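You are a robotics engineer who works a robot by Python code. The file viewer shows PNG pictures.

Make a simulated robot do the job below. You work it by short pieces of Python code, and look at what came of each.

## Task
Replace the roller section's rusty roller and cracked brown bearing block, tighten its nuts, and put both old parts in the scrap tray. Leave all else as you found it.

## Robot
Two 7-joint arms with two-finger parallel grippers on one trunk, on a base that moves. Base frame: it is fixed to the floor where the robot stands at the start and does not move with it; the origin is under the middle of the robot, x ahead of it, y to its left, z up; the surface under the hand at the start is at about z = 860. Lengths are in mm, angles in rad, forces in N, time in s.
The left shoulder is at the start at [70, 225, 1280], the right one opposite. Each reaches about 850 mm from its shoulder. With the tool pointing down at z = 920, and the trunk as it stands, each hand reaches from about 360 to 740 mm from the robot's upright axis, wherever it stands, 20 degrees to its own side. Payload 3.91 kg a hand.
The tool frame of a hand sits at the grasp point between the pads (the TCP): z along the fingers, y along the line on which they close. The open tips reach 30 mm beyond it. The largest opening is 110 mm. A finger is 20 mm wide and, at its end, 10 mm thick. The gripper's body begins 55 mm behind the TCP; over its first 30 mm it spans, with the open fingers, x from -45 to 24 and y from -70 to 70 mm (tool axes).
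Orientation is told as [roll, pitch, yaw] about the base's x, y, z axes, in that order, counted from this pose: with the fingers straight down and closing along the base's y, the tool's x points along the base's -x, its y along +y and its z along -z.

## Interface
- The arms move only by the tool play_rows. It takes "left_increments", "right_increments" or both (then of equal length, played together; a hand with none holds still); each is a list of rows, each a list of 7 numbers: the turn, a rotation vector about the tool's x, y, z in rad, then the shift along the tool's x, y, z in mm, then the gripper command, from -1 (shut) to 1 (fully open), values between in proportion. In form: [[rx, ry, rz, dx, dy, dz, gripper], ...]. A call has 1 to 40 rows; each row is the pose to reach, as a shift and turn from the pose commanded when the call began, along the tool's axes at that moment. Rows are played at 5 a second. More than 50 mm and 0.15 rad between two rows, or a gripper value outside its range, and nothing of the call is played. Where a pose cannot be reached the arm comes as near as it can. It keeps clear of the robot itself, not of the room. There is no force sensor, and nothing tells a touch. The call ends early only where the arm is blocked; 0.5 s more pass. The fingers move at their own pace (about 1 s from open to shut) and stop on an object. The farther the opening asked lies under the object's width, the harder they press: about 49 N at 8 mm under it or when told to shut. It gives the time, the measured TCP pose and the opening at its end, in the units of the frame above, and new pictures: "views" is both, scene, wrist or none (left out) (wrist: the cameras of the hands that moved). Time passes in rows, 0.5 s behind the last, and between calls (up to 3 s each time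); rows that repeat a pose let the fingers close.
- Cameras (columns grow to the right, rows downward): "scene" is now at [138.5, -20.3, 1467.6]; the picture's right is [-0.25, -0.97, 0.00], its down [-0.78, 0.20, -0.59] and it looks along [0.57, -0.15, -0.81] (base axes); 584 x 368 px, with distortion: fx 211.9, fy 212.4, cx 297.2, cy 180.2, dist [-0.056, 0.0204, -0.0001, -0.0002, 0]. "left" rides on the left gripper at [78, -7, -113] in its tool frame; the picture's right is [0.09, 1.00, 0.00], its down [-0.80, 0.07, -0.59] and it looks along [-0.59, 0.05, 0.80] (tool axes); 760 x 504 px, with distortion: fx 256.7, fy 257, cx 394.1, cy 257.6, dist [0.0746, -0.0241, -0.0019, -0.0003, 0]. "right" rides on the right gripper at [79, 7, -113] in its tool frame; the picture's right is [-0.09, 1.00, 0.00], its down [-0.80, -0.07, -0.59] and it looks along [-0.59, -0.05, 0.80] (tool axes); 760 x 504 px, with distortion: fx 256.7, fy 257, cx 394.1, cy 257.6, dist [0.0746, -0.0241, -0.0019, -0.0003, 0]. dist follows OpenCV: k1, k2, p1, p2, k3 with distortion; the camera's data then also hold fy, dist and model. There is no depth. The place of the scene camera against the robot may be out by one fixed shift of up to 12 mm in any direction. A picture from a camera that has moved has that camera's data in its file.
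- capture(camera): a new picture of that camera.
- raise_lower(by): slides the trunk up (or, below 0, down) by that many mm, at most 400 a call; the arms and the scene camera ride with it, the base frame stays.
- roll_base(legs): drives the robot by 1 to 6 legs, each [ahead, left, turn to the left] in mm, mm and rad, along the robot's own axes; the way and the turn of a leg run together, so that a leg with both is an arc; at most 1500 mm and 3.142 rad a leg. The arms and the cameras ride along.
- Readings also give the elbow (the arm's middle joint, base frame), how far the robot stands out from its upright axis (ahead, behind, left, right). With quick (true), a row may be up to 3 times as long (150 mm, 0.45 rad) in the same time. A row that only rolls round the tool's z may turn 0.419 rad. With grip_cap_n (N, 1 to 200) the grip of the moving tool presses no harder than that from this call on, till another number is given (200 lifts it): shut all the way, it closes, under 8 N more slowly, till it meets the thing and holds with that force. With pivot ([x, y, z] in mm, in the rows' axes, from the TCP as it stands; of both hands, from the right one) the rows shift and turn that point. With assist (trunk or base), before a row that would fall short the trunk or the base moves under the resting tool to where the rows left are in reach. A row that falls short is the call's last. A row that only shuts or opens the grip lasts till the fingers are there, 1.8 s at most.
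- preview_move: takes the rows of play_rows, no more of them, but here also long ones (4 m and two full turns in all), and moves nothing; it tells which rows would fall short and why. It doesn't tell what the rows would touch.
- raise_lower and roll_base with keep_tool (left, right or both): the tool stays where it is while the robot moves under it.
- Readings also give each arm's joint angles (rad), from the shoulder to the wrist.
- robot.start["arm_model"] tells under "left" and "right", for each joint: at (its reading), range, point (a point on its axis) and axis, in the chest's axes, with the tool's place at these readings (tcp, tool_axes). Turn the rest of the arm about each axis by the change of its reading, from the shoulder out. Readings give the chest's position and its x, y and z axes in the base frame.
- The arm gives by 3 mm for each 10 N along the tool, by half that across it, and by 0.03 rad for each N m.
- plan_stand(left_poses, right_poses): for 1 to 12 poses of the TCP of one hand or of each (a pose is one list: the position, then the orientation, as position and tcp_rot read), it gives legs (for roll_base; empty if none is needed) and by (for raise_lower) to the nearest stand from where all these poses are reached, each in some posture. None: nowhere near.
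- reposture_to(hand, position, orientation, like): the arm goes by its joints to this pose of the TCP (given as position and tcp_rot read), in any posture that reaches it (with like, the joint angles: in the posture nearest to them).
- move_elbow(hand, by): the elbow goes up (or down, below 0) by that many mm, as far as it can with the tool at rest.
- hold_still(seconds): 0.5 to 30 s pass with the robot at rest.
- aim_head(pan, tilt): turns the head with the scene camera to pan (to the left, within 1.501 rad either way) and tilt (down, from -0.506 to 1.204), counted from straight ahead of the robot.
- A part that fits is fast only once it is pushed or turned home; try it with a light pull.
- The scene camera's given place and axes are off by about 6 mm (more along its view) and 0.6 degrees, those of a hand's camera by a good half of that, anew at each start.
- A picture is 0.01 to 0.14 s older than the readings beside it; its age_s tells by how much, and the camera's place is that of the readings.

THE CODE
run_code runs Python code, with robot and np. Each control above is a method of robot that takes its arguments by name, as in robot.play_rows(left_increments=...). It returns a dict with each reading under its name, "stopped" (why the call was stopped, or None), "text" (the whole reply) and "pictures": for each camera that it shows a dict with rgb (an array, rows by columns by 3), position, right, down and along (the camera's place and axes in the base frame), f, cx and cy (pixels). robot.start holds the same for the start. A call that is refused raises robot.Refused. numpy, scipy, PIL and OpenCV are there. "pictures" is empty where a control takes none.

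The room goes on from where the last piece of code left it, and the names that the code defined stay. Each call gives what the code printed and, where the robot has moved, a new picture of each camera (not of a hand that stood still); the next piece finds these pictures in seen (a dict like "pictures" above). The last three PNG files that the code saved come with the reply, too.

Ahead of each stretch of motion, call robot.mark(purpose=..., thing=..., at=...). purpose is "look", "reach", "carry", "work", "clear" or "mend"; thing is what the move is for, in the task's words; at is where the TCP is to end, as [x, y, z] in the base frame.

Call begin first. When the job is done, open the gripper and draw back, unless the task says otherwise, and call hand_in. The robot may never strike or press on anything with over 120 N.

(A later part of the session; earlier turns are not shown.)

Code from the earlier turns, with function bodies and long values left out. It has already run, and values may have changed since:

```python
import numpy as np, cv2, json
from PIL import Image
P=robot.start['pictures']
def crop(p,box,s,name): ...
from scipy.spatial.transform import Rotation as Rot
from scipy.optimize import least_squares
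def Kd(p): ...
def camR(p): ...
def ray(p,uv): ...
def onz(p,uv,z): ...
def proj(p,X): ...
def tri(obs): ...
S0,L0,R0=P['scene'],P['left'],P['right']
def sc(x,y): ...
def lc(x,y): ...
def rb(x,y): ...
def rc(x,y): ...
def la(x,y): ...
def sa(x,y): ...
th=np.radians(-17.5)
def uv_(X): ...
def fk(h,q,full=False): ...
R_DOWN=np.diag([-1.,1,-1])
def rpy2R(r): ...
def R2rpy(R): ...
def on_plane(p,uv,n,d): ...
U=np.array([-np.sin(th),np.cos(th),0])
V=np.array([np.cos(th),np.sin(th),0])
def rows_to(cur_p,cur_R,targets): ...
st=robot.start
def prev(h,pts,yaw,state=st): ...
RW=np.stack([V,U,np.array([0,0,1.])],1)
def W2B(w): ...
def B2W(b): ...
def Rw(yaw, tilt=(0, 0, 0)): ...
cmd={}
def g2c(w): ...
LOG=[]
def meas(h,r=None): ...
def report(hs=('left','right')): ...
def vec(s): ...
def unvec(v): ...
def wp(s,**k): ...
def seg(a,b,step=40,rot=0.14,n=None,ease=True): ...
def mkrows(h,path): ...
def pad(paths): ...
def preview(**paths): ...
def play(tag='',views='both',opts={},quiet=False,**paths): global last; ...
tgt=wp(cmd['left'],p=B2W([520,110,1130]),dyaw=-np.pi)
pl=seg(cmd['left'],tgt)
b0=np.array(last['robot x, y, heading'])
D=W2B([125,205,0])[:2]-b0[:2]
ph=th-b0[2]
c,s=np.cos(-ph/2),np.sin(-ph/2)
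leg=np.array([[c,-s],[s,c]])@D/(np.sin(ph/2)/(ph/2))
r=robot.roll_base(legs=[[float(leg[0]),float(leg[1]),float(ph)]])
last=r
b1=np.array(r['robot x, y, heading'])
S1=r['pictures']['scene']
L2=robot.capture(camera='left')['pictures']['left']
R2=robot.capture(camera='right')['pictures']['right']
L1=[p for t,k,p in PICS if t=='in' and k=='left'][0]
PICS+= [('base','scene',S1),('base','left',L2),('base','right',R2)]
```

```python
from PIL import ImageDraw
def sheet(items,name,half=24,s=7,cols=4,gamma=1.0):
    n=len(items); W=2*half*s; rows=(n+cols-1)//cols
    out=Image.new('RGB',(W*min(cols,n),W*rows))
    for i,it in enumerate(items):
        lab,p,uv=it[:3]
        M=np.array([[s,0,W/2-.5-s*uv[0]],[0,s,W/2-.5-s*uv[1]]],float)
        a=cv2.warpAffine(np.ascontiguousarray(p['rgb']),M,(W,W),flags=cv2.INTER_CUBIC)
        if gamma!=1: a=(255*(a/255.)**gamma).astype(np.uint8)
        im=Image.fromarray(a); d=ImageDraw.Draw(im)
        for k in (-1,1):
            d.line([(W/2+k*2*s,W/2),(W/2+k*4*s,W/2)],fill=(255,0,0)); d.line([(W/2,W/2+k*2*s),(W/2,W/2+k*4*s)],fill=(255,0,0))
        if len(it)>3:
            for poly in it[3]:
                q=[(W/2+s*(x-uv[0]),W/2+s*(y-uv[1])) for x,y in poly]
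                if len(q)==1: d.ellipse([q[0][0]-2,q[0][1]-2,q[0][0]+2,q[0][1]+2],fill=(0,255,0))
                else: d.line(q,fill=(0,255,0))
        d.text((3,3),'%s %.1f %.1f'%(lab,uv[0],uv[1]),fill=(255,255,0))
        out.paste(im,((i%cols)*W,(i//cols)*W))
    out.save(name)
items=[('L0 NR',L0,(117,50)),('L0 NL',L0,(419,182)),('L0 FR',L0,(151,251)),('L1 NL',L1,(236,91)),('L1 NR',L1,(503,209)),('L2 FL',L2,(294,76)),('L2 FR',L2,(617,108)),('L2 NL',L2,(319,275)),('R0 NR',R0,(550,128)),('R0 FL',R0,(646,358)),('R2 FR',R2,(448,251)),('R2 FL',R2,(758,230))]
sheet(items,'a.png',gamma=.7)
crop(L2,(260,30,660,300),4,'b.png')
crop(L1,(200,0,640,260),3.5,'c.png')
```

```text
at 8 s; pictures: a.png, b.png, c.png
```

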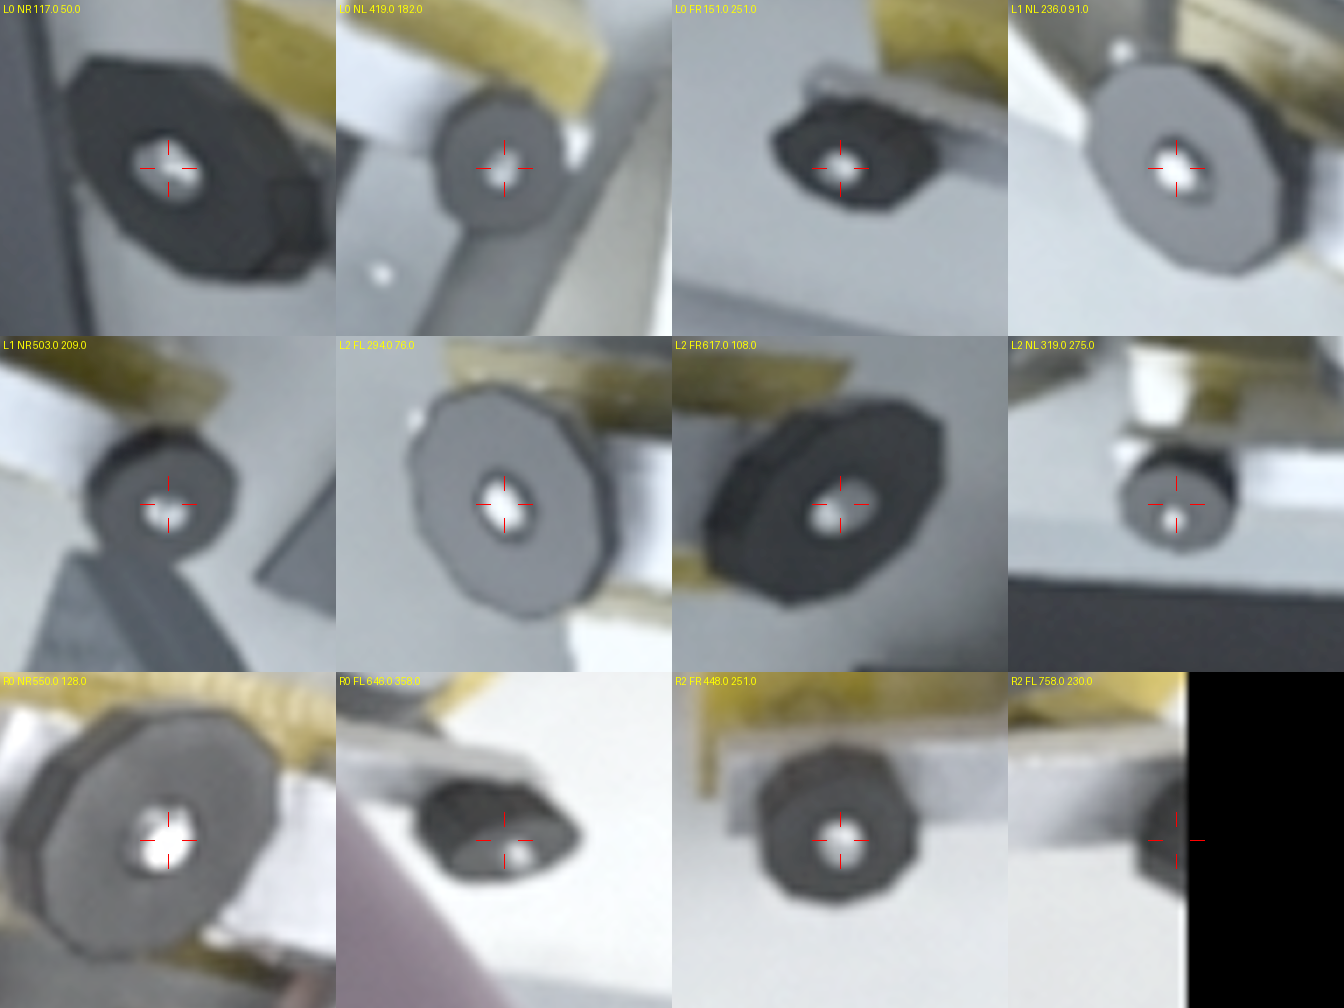

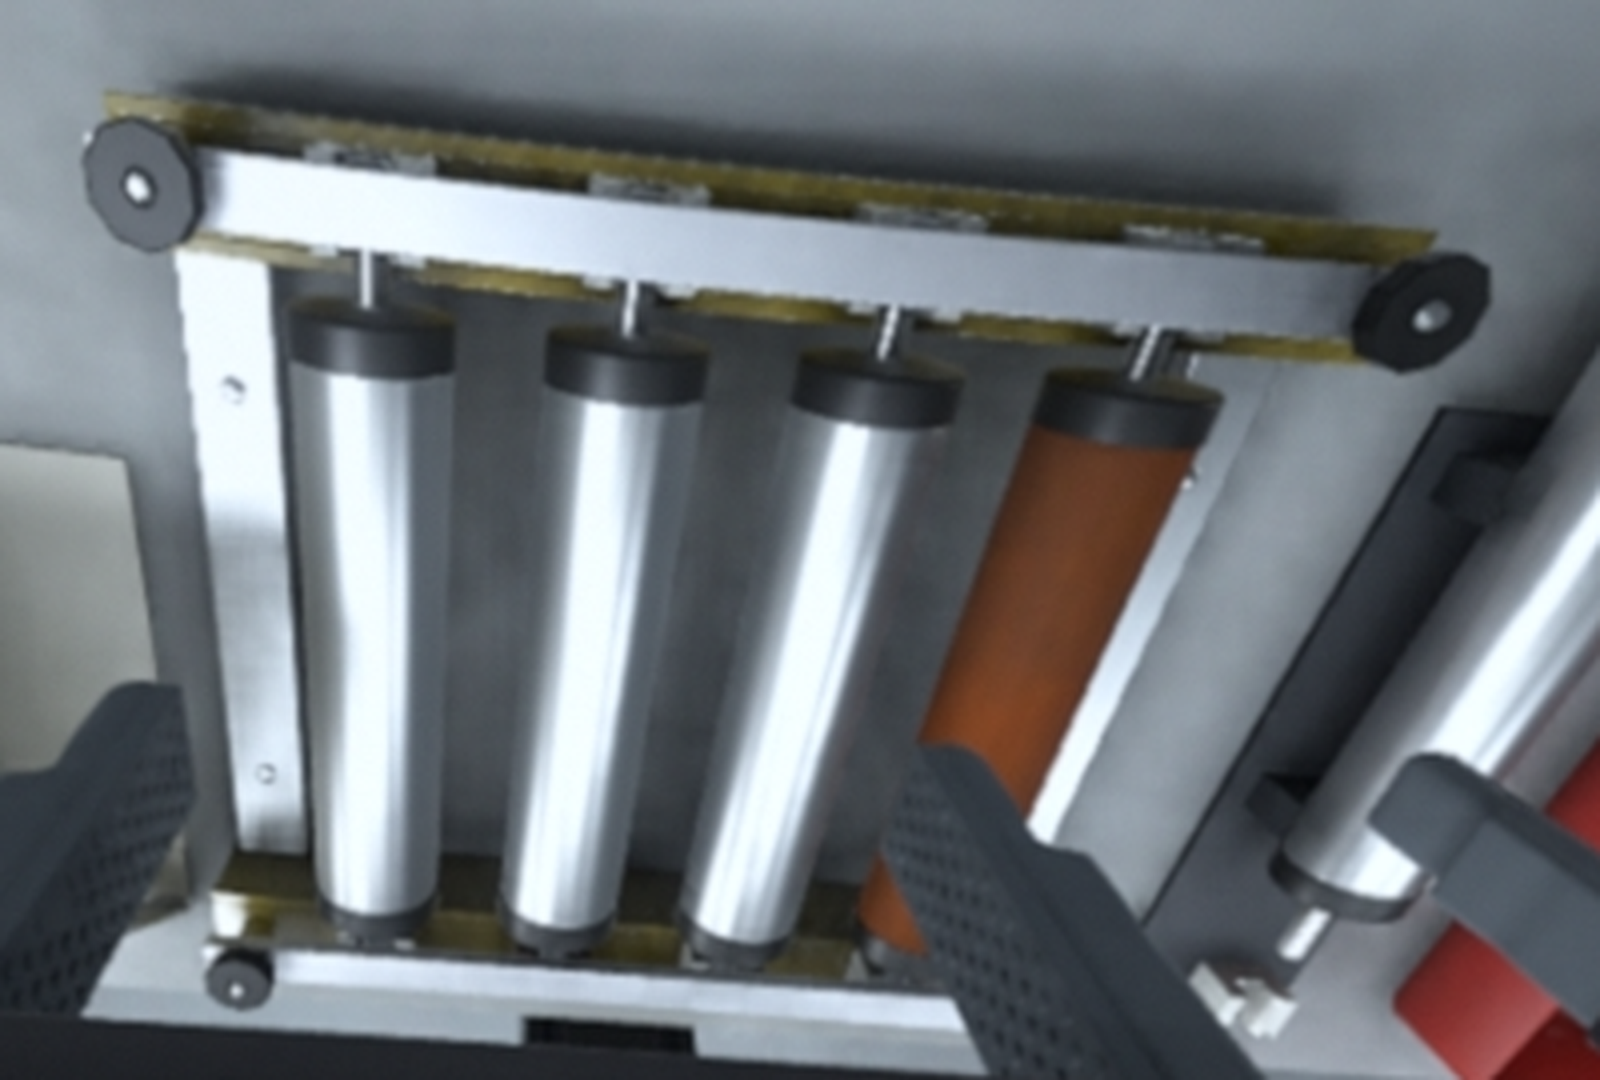

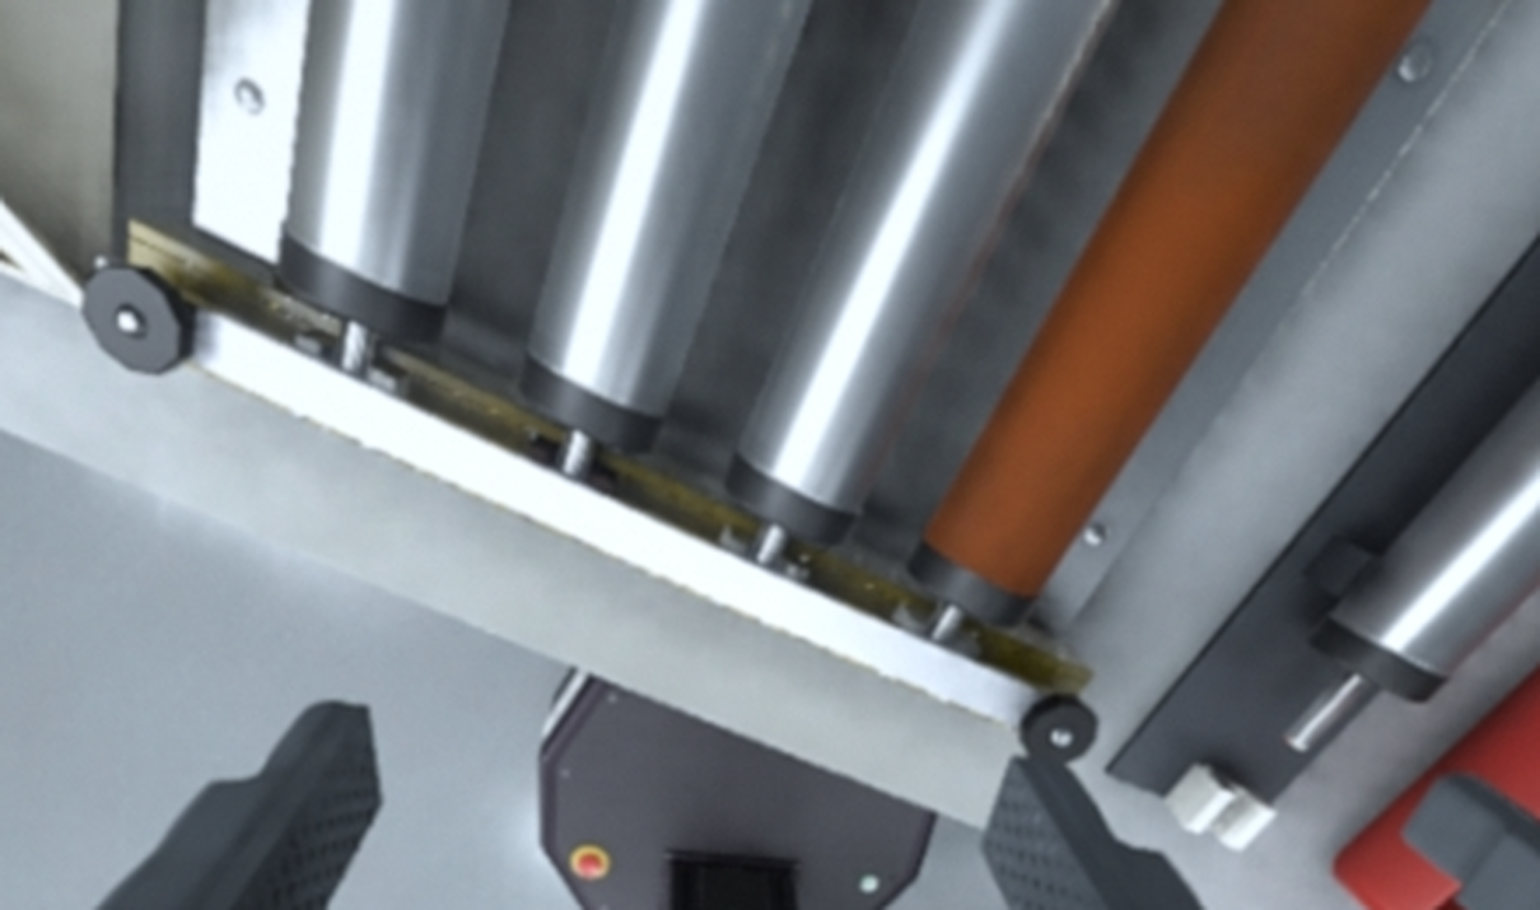

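```python
IM=dict(L0=L0,L1=L1,L2=L2,R0=R0,R2=R2,S0=S0,S1=S1)
items=[('L2 bLF',L2,(317.6,127.1)),('L2 bLN',L2,(326.1,222.9)),('L1 bLN',L1,(270.8,27.1)),('L0 bLN',L0,(401.3,197.3)),('L0 bLF',L0,(372,261.3)),('R0 bRN',R0,(490.4,168.4)),('L1 bRN',L1,(512.2,152.5)),('R2 bRN',R2,(449,6)),('R0 bRF',R0,(447.6,263.4)),('L1 bRF',L1,(603.4,18.2)),('R2 bRF',R2,(442,177)),('L2 bRF',L2,(556.6,149.6))]
sheet(items,'a.png',half=12,s=12)
crop(R2,(400,150,760,290),4,'b.png')
crop(S1,(160,140,380,300),6,'c.png')
```

```text
at 8 s; pictures: a.png, b.png, c.png
```

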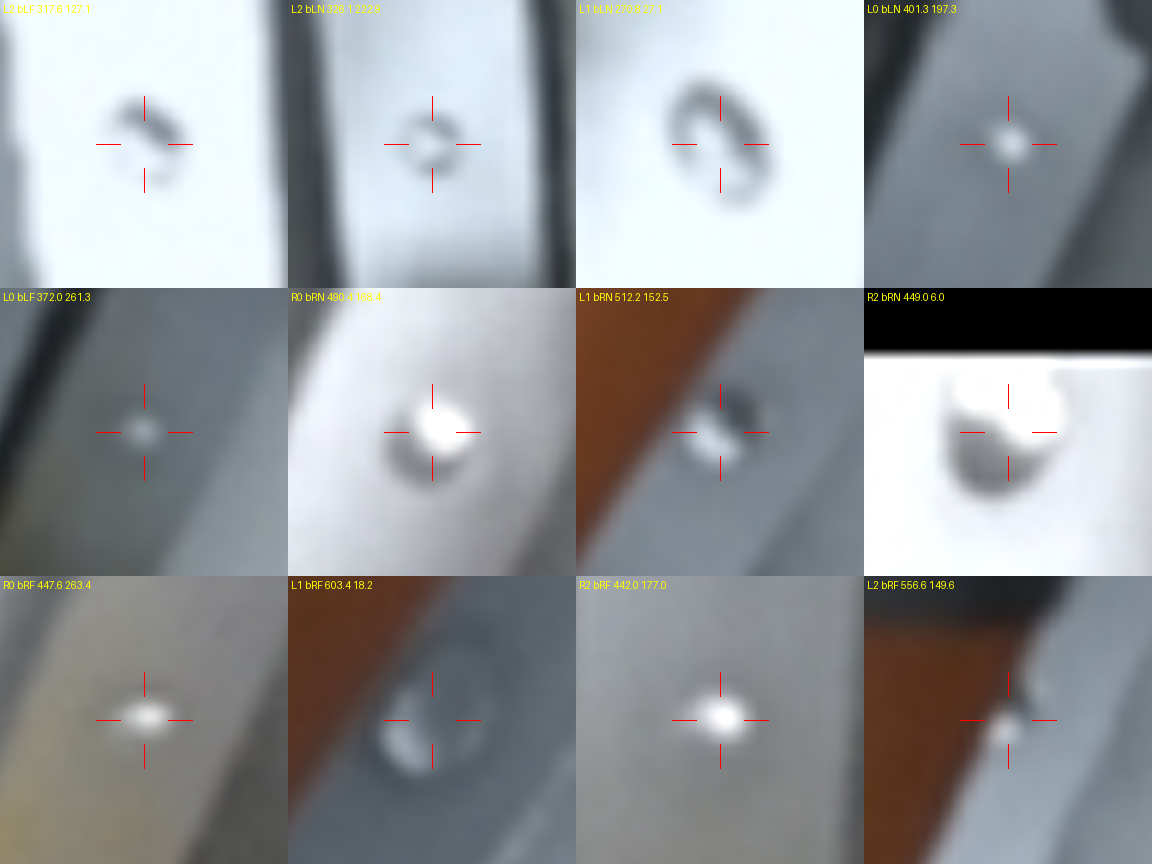

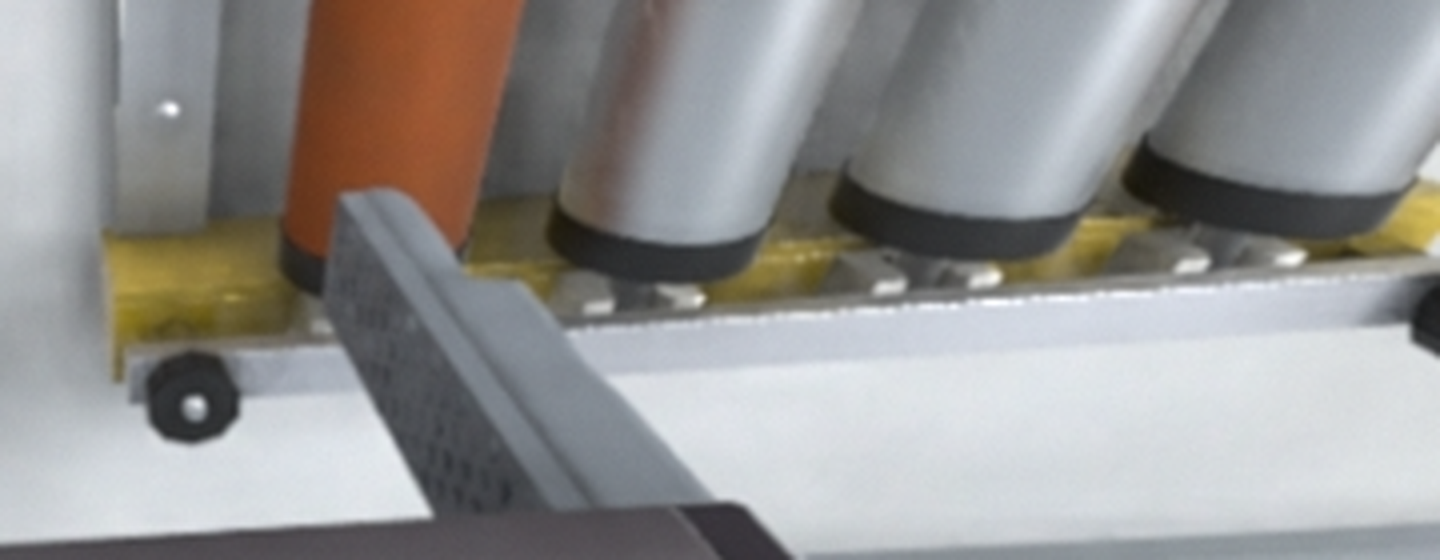

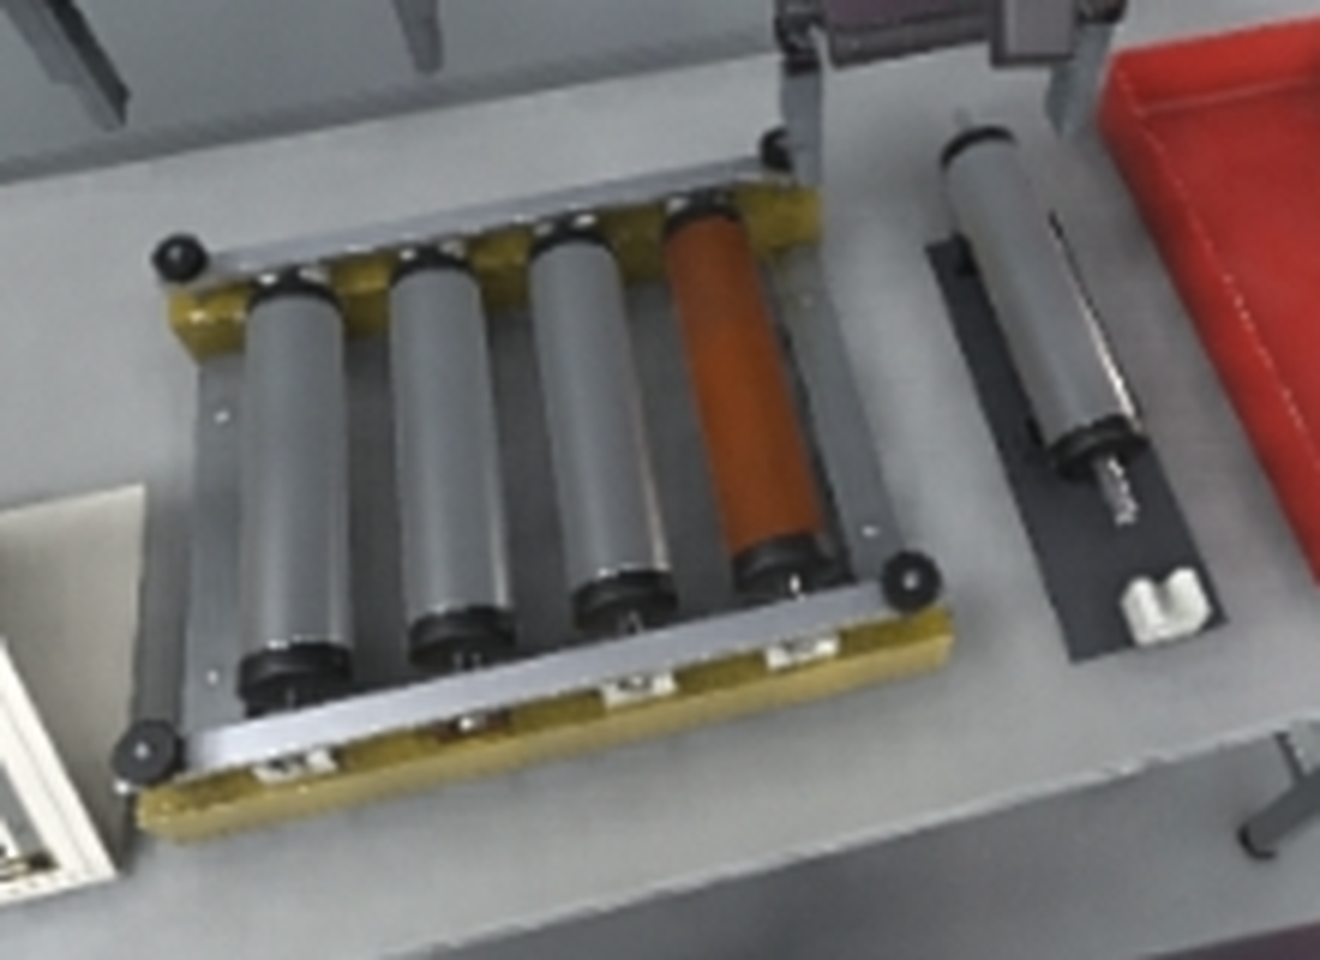

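```python
CAMOF={'L':'left','R':'right','S':'scene'}
def s1c(x,y): return (160+x/6-.42,140+y/6-.42)
OBS=[('L0','NR',(117.0,50.4)),('L0','NL',(418.9,182.3)),('L0','FR',(151,251)),('L1','NL',(236.9,91.4)),('L1','NR',(502.6,210.3)),('L2','FL',(294.6,76.6)),('L2','FR',(617.4,108.3)),('L2','NL',(318.9,276.7)),('R0','NR',(549.3,128.1)),('R0','FL',(647.9,359.6)),('R2','FR',(448.1,251.4)),
('L2','bLF',(317.8,127.0)),('L2','bLN',(326.1,223)),('L1','bLN',(270.8,27.1)),('L0','bLN',(401.4,197.3)),('L0','bLF',(371.9,261.3)),('R0','bRN',(490.2,168.9)),('L1','bRN',(512.3,152.0)),('R2','bRN',(448.6,5.5)),('R0','bRF',(447.5,263.4)),('L1','bRF',(603.7,17.7)),('R2','bRF',(441.8,177.2)),
('S0','NR',sc(625,438)),('S0','NL',sc(99,406)),('S0','FR',sc(668,141)),('S0','FL',sc(241,122)),('S1','NR',s1c(911,578)),('S1','NL',s1c(144,750)),('S1','FL',s1c(178,255)),('S1','bLF',s1c(222,415)),('S1','bLN',s1c(212,677)),('S1','bRN',s1c(869,531)),('S1','bRF',s1c(808,300))]
CAL={c:np.zeros(6) for c in 'LRS'}; PN={}
def corr(p,c,extra=None):
    R=camR(p); d=np.array(c,float)+(0 if extra is None else extra)
    R2_=R@Rot.from_rotvec(d[3:]).as_matrix()
    q=dict(p); q['position']=np.array(p['position'])+R@d[:3]; q['right'],q['down'],q['along']=R2_.T
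    return q
def C(name): return corr(IM[name],CAL[name[0]],PN.get(name))
def pW(p,Xw): return proj(p,np.atleast_2d(Xw)@RW.T)
def BA(OBS,extra=None,spos=0.4,srot=0.0012,verbose=True):
    ims=sorted({o[0] for o in OBS}); pts=sorted({o[1] for o in OBS})
    X0=[]
    for n in pts:
        ob=[(C(i),uv) for i,m,uv in OBS if m==n]
        X0.append(B2W(tri(ob)[0]) if len(ob)>1 else B2W(onz(*ob[0],935)))
    def unpack(x):
        cal={c:x[6*i:6*i+6] for i,c in enumerate('LRS')}
        pn={m:x[18+6*i:24+6*i] for i,m in enumerate(ims)}
        X={n:x[18+6*len(ims)+3*i:21+6*len(ims)+3*i] for i,n in enumerate(pts)}
        return cal,pn,X
    def f(x):
        cal,pn,X=unpack(x); cams={m:corr(IM[m],cal[m[0]],pn[m]) for m in ims}
        r=[(pW(cams[i],X[n])[0]-uv)/0.5 for i,n,uv in OBS]
        for c in 'LR': r+=[cal[c][:3]/2.5,cal[c][3:]/0.005]
        r+=[cal['S'][:3]/9,cal['S'][3:]/0.009]
        for m in ims: r+=[pn[m][:3]/spos,pn[m][3:]/srot]
        if extra: r+=extra(X)
        return np.concatenate([np.atleast_1d(a) for a in r])
    x0=np.r_[np.concatenate([CAL[c] for c in 'LRS']),np.zeros(6*len(ims)),np.ravel(X0)]
    s=least_squares(f,x0,x_scale='jac',loss='soft_l1',f_scale=2)
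    cal,pn,X=unpack(s.x); CAL.update(cal); PN.update(pn)
    sd=np.sqrt(np.diag(np.linalg.pinv(s.jac.T@s.jac))); sc_,sp_,sX=unpack(sd)
    res=s.fun[:2*len(OBS)].reshape(-1,2)*.5
    if verbose:
        for c in 'LRS': print(c,cal[c][:3].round(2),(cal[c][3:]*1e3).round(1),'sd',sc_[c][:3].round(1),(sc_[c][3:]*1e3).round(1))
        for n in pts: print(n,X[n].round(1),'sd',sX[n].round(1))
        print('rms',np.sqrt((res**2).mean()).round(2),'worst',[(OBS[i][:2],res[i].round(1)) for i in np.argsort(-np.abs(res).max(1))[:4]])
    return X
X=BA(OBS)
for t,r_,c_ in [('start',robot.start,None)]+LOG+[('base',last,None)]:
    for tt,k,p in PICS:
        if tt==t and k!='scene':
            R=rpy2R(r_[k+'_tcp_rot']); print(t,k,(R.T@(p['position']-np.array(r_[k+'_position']))).round(1),(R.T@p['along']).round(4),(R.T@p['right']).round(4))
```

```text
L [-0.07 -2.31  0.03] [ -2.9 -10.3  -1.2] sd [1.2 1.5 1.7] [3.  2.8 2.6]
R [ 2.45  1.85 -1.12] [-4.8  1.5 -2. ] sd [1.4 1.7 1.7] [4.1 3.5 3.3]
S [-6.58  8.58  4.27] [ 0.1  4.7 -2.8] sd [3.7 3.6 2.7] [5.1 5.4 3.6]
FL [702.5 421.4 940.8] sd [0.8 0.9 2.7]
FR [701.  106.9 939.8] sd [1.  1.  2.2]
NL [453.  423.5 941.1] sd [0.6 0.7 2.3]
NR [451.4 109.  940.4] sd [0.7 0.9 2.1]
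bLF [647.7 423.  869.3] sd [0.8 0.9 2.7]
bLN [507.4 424.2 869.7] sd [0.6 0.7 2.6]
bRF [645.4 107.8 870.7] sd [1.  1.  2.5]
bRN [506.2 108.5 869.7] sd [0.8 1.  2.4]
rms 0.19 worst [(('R2', 'bRF'), array([-0.3,  0.6])), (('L1', 'NR'), array([ 0.2, -0.5])), (('S1', 'NL'), array([-0.1,  0.4])), (('S1', 'bLN'), array([ 0.3, -0.1]))]
start right [  77.7    5.3 -111.6] [-0.593  -0.0537  0.8034] [-8.94e-02  9.96e-01  6.00e-04]
start left [  76.1   -7.7 -113.7] [-0.5907  0.053   0.8051] [9.010e-02 9.959e-01 6.000e-04]
in left [  77.6   -6.8 -115.2] [-0.5927  0.0555  0.8035] [ 0.0917  0.9957 -0.001 ]
base left [  79.3   -6.7 -111.6] [-0.5936  0.0524  0.8031] [8.85e-02 9.96e-01 4.00e-04]
base right [  79.1    7.2 -111.2] [-0.5926 -0.0533  0.8038] [-8.91e-02  9.96e-01  4.00e-04]
at 8 s; pictures: none, as the robot has not moved
```

```python
def planeimg(p,o,a,b,na,nb,s,gamma=1.0):
    # picture x runs along a, y along b (work frame), o = top-left corner, s px per mm
    xs=(np.arange(int(na*s))+.5)/s; ys=(np.arange(int(nb*s))+.5)/s
    G=np.array(o,float)+xs[None,:,None]*np.array(a,float)+ys[:,None,None]*np.array(b,float)
    c=(G.reshape(-1,3)@RW.T-p['position'])@camR(p)
    x=c[:,0]/c[:,2];y=c[:,1]/c[:,2];r2=x*x+y*y;k1,k2,p1,p2,k3=p['dist']
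    rad=1+k1*r2+k2*r2*r2
    mx=(p['f']*(x*rad+2*p1*x*y+p2*(r2+2*x*x))+p['cx']);my=(p['fy']*(y*rad+p1*(r2+2*y*y)+2*p2*x*y)+p['cy'])
    bad=(c[:,2]<=0)|(r2>3.6); mx[bad]=-50
    a_=cv2.remap(np.ascontiguousarray(p['rgb']),mx.reshape(G.shape[:2]).astype(np.float32),my.reshape(G.shape[:2]).astype(np.float32),cv2.INTER_CUBIC)
    if gamma!=1: a_=(255*(a_/255.)**gamma).astype(np.uint8)
    return Image.fromarray(a_)
def ortho(p,z,vr,ur,s,lab='',grid=10,gamma=1.0,marks=()):
    im=planeimg(p,(vr[1],ur[1],z),(0,-1,0),(-1,0,0),ur[1]-ur[0],vr[1]-vr[0],s,gamma); d=ImageDraw.Draw(im)
    us=np.arange(np.ceil(ur[0]/grid)*grid,ur[1],grid); vs=np.arange(np.ceil(vr[0]/grid)*grid,vr[1],grid)
    for u in us:
        d.text(((ur[1]-u)*s-8,im.height-12),'%d'%u,fill=(255,255,0))
        for v in vs: d.point([((ur[1]-u)*s+i,(vr[1]-v)*s+j) for i,j in((0,0),(1,0),(-1,0),(0,1),(0,-1))],fill=(255,0,0))
    for v in vs: d.text((1,(vr[1]-v)*s-5),'%d'%v,fill=(255,255,0))
    for m in marks:
        if len(m)==3 and np.isscalar(m[0]):
            v,u,r_=m; d.ellipse([(ur[1]-u-r_)*s,(vr[1]-v-r_)*s,(ur[1]-u+r_)*s,(vr[1]-v+r_)*s],outline=(0,255,0))
        else: d.line([((ur[1]-u)*s,(vr[1]-v)*s) for v,u in m],fill=(0,255,0))
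    d.text((30,2),'%s z=%.1f'%(lab,z),fill=(0,255,255)); return im
def side(p,v,ur,zr,s,lab='',grid=10,gamma=1.0):
    im=planeimg(p,(v,ur[1],zr[1]),(0,-1,0),(0,0,-1),ur[1]-ur[0],zr[1]-zr[0],s,gamma); d=ImageDraw.Draw(im)
    us=np.arange(np.ceil(ur[0]/grid)*grid,ur[1],grid); zs=np.arange(np.ceil(zr[0]/grid)*grid,zr[1],grid)
    for u in us:
        d.text(((ur[1]-u)*s-8,im.height-12),'%d'%u,fill=(255,255,0))
        for z in zs: d.point([((ur[1]-u)*s+i,(zr[1]-z)*s+j) for i,j in((0,0),(1,0),(-1,0),(0,1),(0,-1))],fill=(255,0,0))
    for z in zs: d.text((1,(zr[1]-z)*s-5),'%d'%z,fill=(255,255,0))
    d.text((30,2),'%s v=%.1f'%(lab,v),fill=(0,255,255)); return im
def tile(ims,name,cols=2):
    w=max(i.width for i in ims)+4;h=max(i.height for i in ims)+4;rows=(len(ims)+cols-1)//cols
    o=Image.new('RGB',(w*min(cols,len(ims)),h*rows))
    for i,m in enumerate(ims): o.paste(m,((i%cols)*w,(i//cols)*h))
    o.save(name)
tile([ortho(C('L2'),940,(672,732),(390,450),7,'L2',gamma=.7),ortho(C('R0'),940,(420,480),(80,140),7,'R0',gamma=.7),ortho(C('L1'),940,(420,480),(390,450),7,'L1',gamma=.7),
 ortho(C('R2'),940,(672,732),(80,140),7,'R2',gamma=.6),ortho(C('L0'),940,(420,480),(80,140),7,'L0',gamma=.6),ortho(C('L1'),940,(420,480),(80,140),7,'L1',gamma=.6)],'a.png',3)
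tile([ortho(C('L2'),924,(660,730),(85,445),4,'L2'),ortho(C('R2'),924,(660,730),(85,445),4,'R2'),ortho(C('L1'),924,(425,495),(85,445),4,'L1'),ortho(C('L0'),924,(425,495),(85,445),4,'L0'),ortho(C('R0'),924,(425,495),(85,445),4,'R0')],'b.png',1)
```

```text
at 8 s; pictures: a.png, b.png
```

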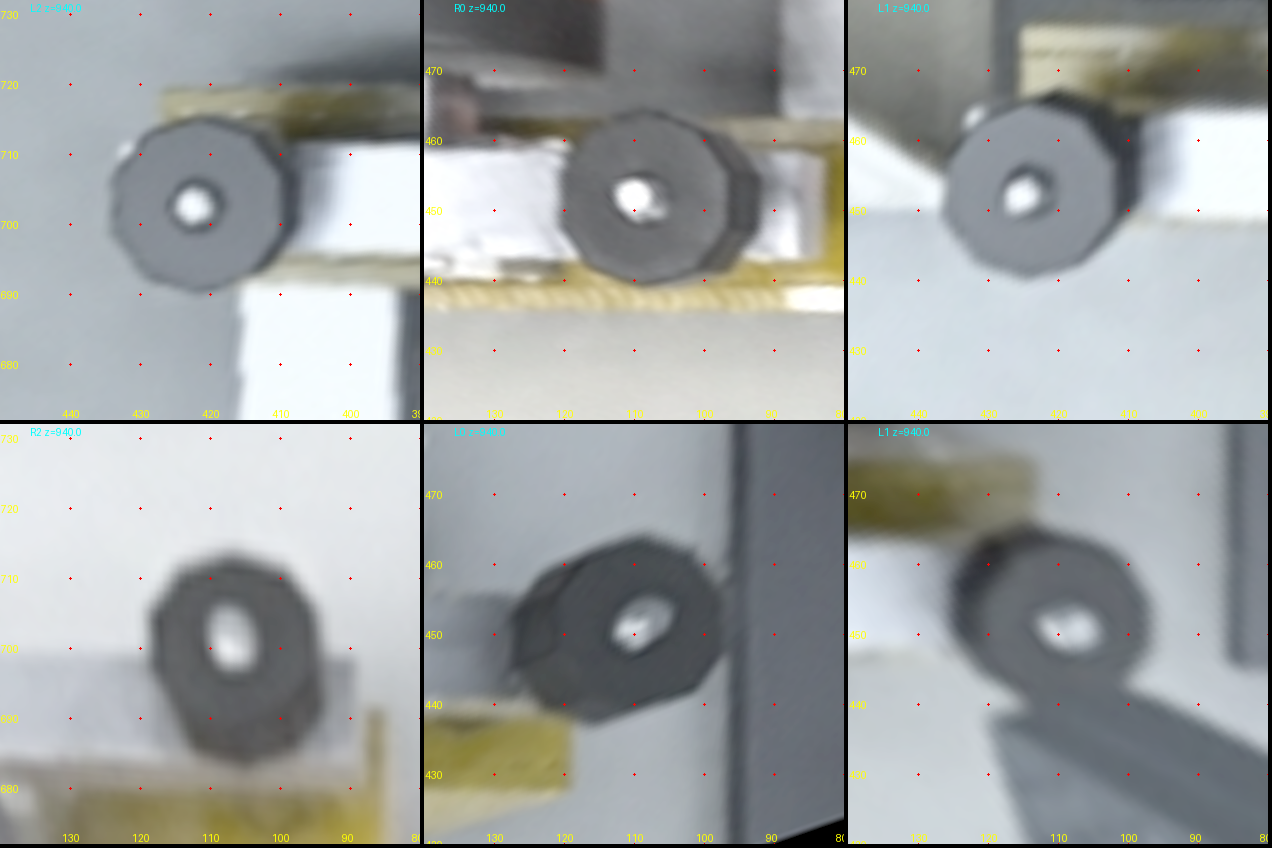

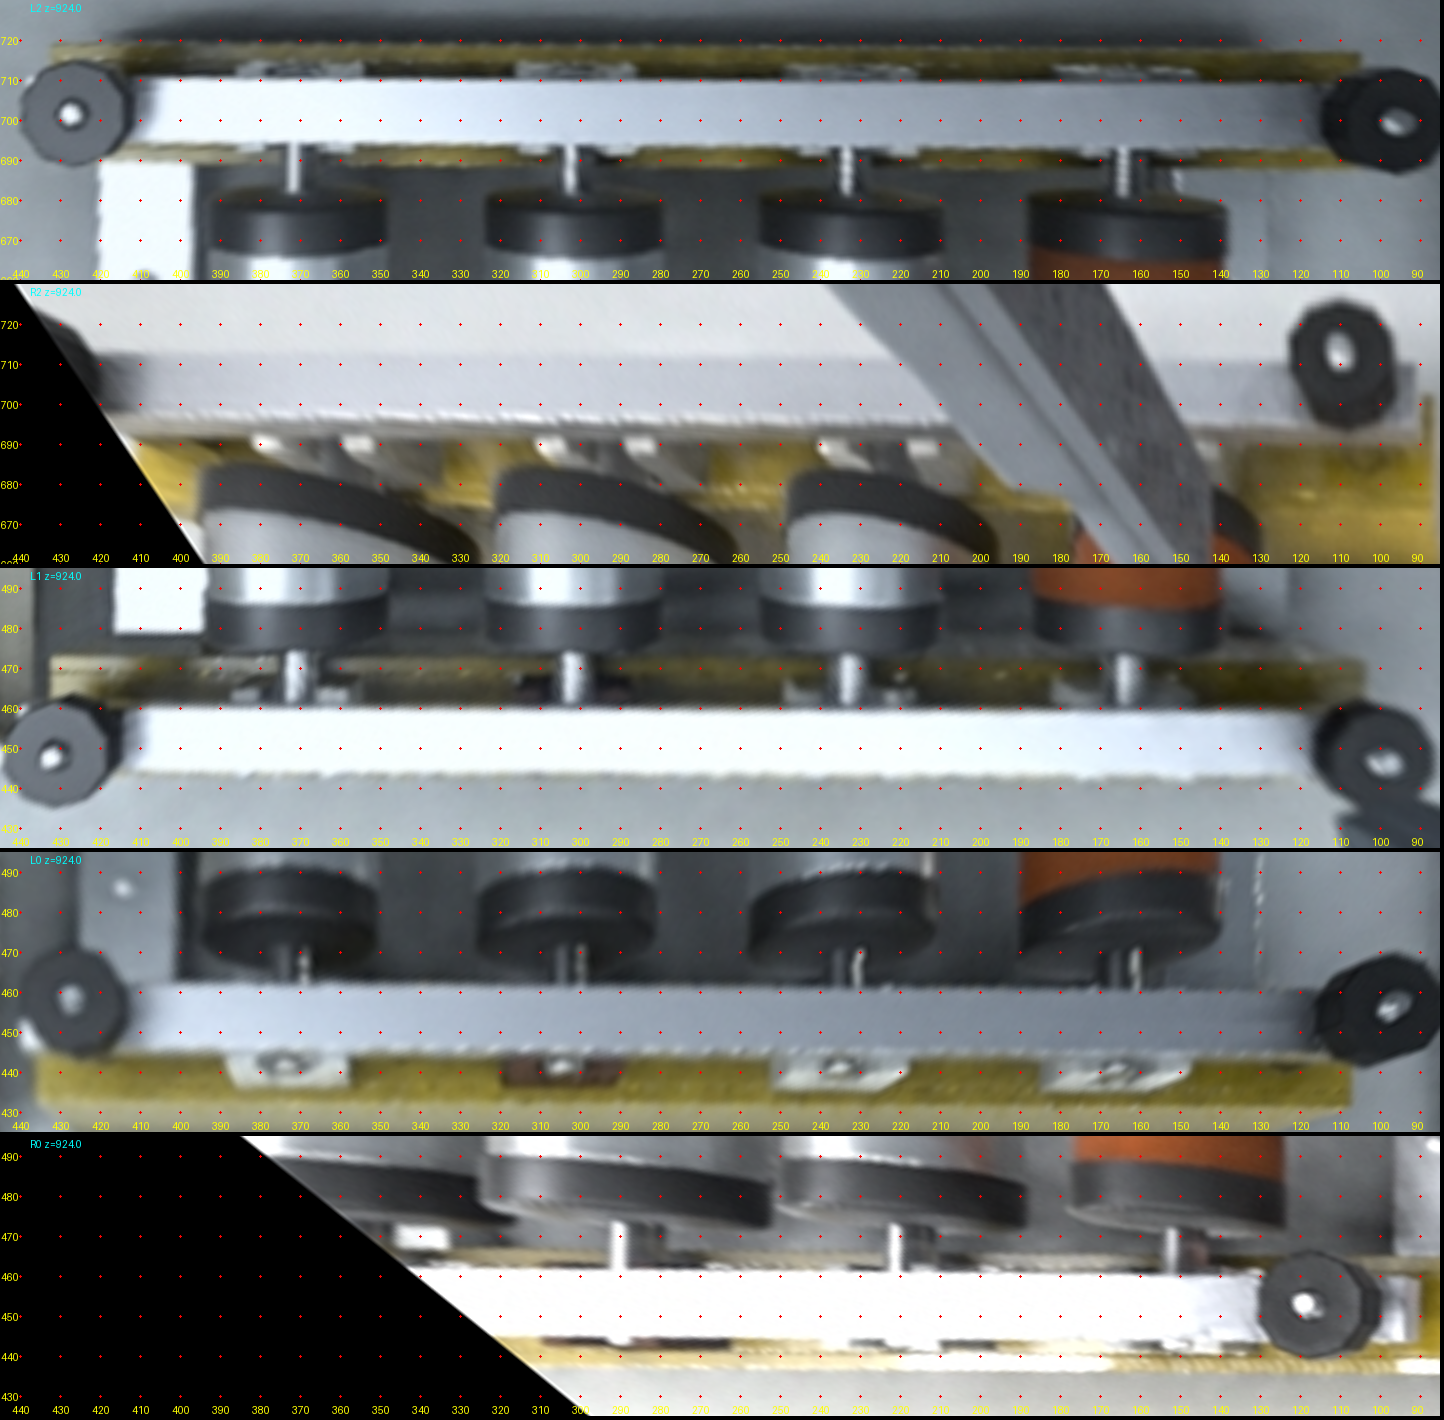

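```python
MNT={'left':(np.array([78.,-7,-113]),),'right':(np.array([79.,7,-113]),)}
# mean camera mount in the tool frame, from all readings so far
def mount(h):
    Rs=[];ts=[]
    for t,r_,c_ in [('start',robot.start,None),('base',BASE_R,None)]+LOG:
        ps=[p for tt,k,p in PICS if tt==t and k==h]
        if len(ps)==1:
            R=rpy2R(r_[h+'_tcp_rot']); Rs.append(R.T@camR(ps[0])); ts.append(R.T@(ps[0]['position']-np.array(r_[h+'_position'])))
    return np.array(ts),Rot.from_matrix(np.array(Rs))
BASE_R={k:v for k,v in last.items() if k!='pictures'}
def nomR(h):
    sg=1 if h=='left' else -1
    a=np.array([-0.5924,sg*0.0531,0.8039]);r=np.array([sg*0.0893,0.996,0]);a/=np.linalg.norm(a);r-=a*(a@r);r/=np.linalg.norm(r)
    return np.stack([r,np.cross(a,r),a],1)
def toolpose(p,h):
    R=camR(p)@nomR(h).T; return np.array(p['position'])-R@MNT[h][0],R
def finger_polys(p,pc,h,w):
    t,R=toolpose(p,h); out=[]
    for sg in (-1,1):
        y=sg*w/2
        out.append(proj(pc,[t+R@np.array(q) for q in [(10,y,-10),(10,y,30),(-10,y,30),(-10,y,-10)]]))
        out.append(proj(pc,[t+R@np.array(q) for q in [(10,y,30),(10,y+sg*10,30),(10,y+sg*10,10)]]))
    return out
items=[]
for n,h in (('L2','left'),('R2','right')):
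    pl=finger_polys(IM[n],C(n),h,109.8)
    items+=[(n,IM[n],pl[0][1]+[0,12],pl),(n,IM[n],pl[2][1]+[0,12],pl)]
sheet(items,'a.png',half=40,s=7,cols=2,gamma=.7)
```

```text
at 8 s; pictures: a.png
```

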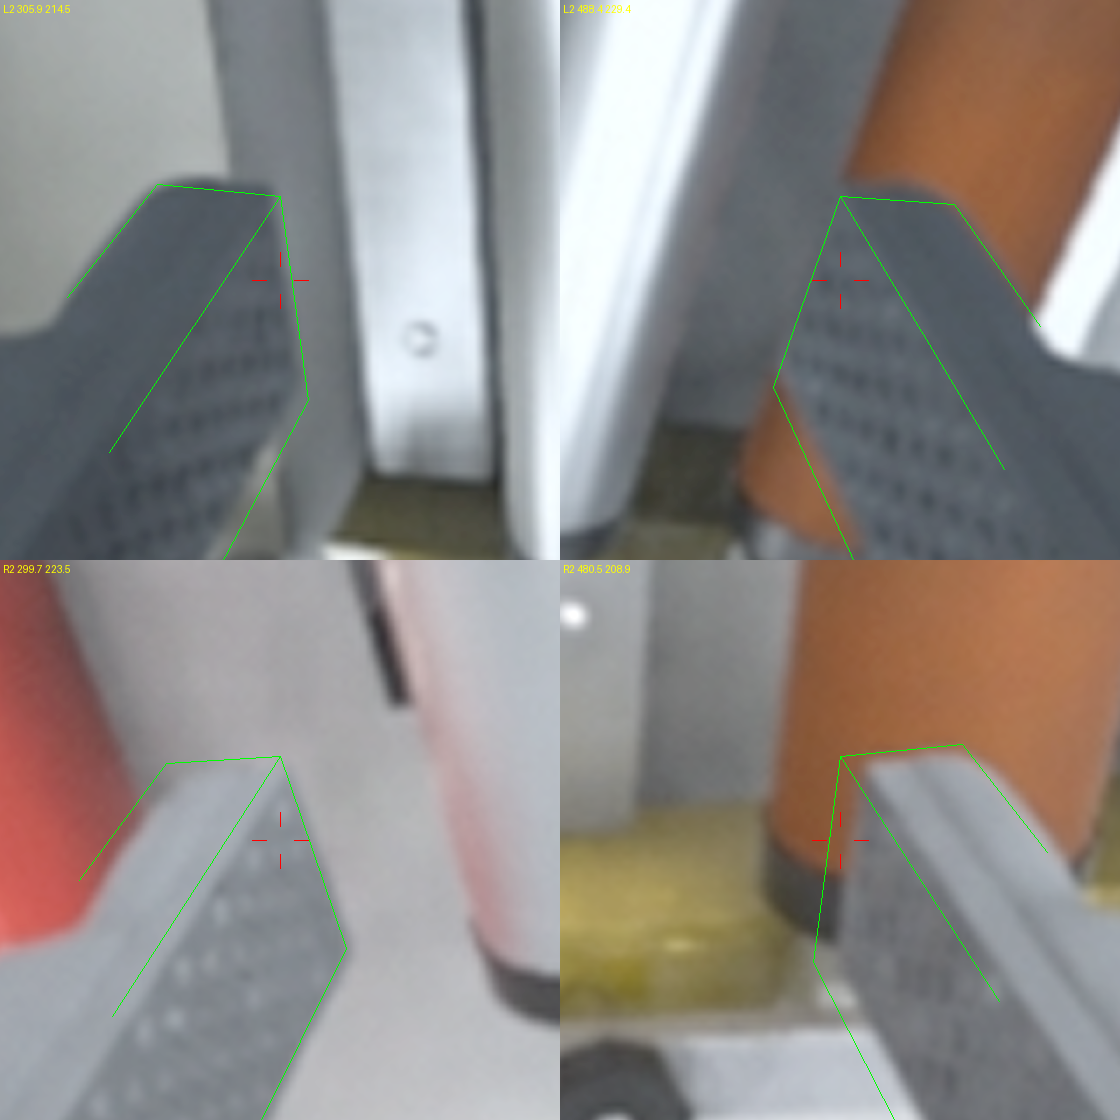

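```python
FING={'L':[((10,-54.9,30),(305.6,200.5)),((-10,-54.9,30),(309.8,229.9)),((10,54.9,30),(489.3,215.1)),((-10,54.9,30),(479.7,242.5))],
      'R':[((10,-54.9,30),(300.7,212.4)),((-10,-54.9,30),(309.7,239.2)),((10,54.9,30),(483.2,197.8)),((-10,54.9,30),(480.0,226.3))]}
def toolcam(c,cal):
    h=CAMOF[c]; p=dict(IM[c+'0']); p['position']=MNT[h][0]; p['right'],p['down'],p['along']=nomR(h).T
    return corr(p,cal)
def BA(OBS,extra=None,spos=0.3,srot=0.0008,verbose=True):
    ims=sorted({o[0] for o in OBS}); pts=sorted({o[1] for o in OBS})
    X0=[]
    for n in pts:
        ob=[(C(i),uv) for i,m,uv in OBS if m==n]
        X0.append(B2W(tri(ob)[0]) if len(ob)>1 else B2W(onz(*ob[0],935)))
    def unpack(x):
        cal={c:x[6*i:6*i+6] for i,c in enumerate('LRS')}
        pn={m:x[18+6*i:24+6*i] for i,m in enumerate(ims)}
        X={n:x[18+6*len(ims)+3*i:21+6*len(ims)+3*i] for i,n in enumerate(pts)}
        return cal,pn,X
    def f(x):
        cal,pn,X=unpack(x); cams={m:corr(IM[m],cal[m[0]],pn[m]) for m in ims}
        r=[(pW(cams[i],X[n])[0]-uv)/0.5 for i,n,uv in OBS]
        for c in 'LR':
            r+=[cal[c][:3]/2.5,cal[c][3:]/0.005]
            r+=[((proj(toolcam(c,cal[c]),[a for a,b in FING[c]])-np.array([b for a,b in FING[c]]))/1.2).ravel()]
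        r+=[cal['S'][:3]/9,cal['S'][3:]/0.009]
        for m in ims: r+=[pn[m][:3]/spos,pn[m][3:]/srot]
        if extra: r+=extra(X)
        return np.concatenate([np.atleast_1d(a) for a in r])
    x0=np.r_[np.concatenate([CAL[c] for c in 'LRS']),np.zeros(6*len(ims)),np.ravel(X0)]
    s=least_squares(f,x0,x_scale='jac',loss='soft_l1',f_scale=2)
    cal,pn,X=unpack(s.x); CAL.update(cal); PN.update(pn)
    sd=np.sqrt(np.diag(np.linalg.pinv(s.jac.T@s.jac))); sc_,sp_,sX=unpack(sd)
    res=s.fun[:2*len(OBS)].reshape(-1,2)*.5
    if verbose:
        for c in 'LRS': print(c,cal[c][:3].round(2),(cal[c][3:]*1e3).round(1),'sd',sc_[c][:3].round(1),(sc_[c][3:]*1e3).round(1))
        for c in 'LR': print(c,'finger res',(proj(toolcam(c,cal[c]),[a for a,b in FING[c]])-np.array([b for a,b in FING[c]])).round(1).ravel())
        for n in pts: print(n,X[n].round(1),'sd',sX[n].round(1))
        print('rms',np.sqrt((res**2).mean()).round(2),'worst',[(OBS[i][:2],res[i].round(1)) for i in np.argsort(-np.abs(res).max(1))[:4]])
    return X
X=BA(OBS)
IM['Sa']=[p for t,k,p in PICS if t=='in' and k=='scene'][0]
def triW(obs):
    x,e=tri([(C(n),uv) for n,uv in obs]); return B2W(x).round(1),e
print('sheet TR',triW([('Sa',sa(850,131)),('S1',(128.5,181))]))
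print('sheet BR',triW([('Sa',sa(990,718)),('S1',s1c(116,876)),('L0',la(1092,1200))]))
crop(S1,(100,60,360,200),5,'a.png')
crop(L2,(0,100,380,350),4,'b.png')
```

```text
L [-0.1  -0.74  0.14] [  0.1 -10.9   0.3] sd [0.6 0.6 0.8] [2.1 1.8 1.9]
R [ 0.87  1.64 -0.56] [-4.8  4.9 -1.3] sd [0.8 0.7 0.8] [3.5 3.1 2.8]
S [-5.58  7.93  3.5 ] [-0.7  4.  -2.2] sd [3.5 3.4 2.2] [5.  5.2 3.2]
L finger res [ 0.2  0.5  0.   0.5 -0.7  0.5 -0.6  0.7]
R finger res [ 0.2 -0.3  0.6  0.4 -0.8 -0.4 -1.6  0.6]
FL [702.4 421.2 941.4] sd [0.6 0.8 1.8]
FR [700.4 106.5 940. ] sd [0.7 0.6 1. ]
NL [453.1 423.5 941.6] sd [0.5 0.6 1.3]
NR [451.5 108.3 940.2] sd [0.5 0.6 0.9]
bLF [647.8 422.8 869.5] sd [0.7 0.7 1.8]
bLN [507.6 424.3 869.8] sd [0.5 0.6 1.7]
bRF [645.3 107.2 871.2] sd [0.8 0.6 1.4]
bRN [506.2 107.9 869.7] sd [0.6 0.6 1.3]
rms 0.26 worst [(('L1', 'NR'), array([ 0.5, -0.9])), (('R2', 'bRF'), array([-0.3,  0.9])), (('L1', 'bRF'), array([-0.5,  0.4])), (('R0', 'bRF'), array([-0. ,  0.5]))]
sheet TR (array([ 572.2,  456.7, 1131.3]), [0.3, 0.3])
sheet BR (array([429. , 463.5, 869. ]), [1.5, 0.7, 1.9])
at 8 s; pictures: a.png, b.png
```

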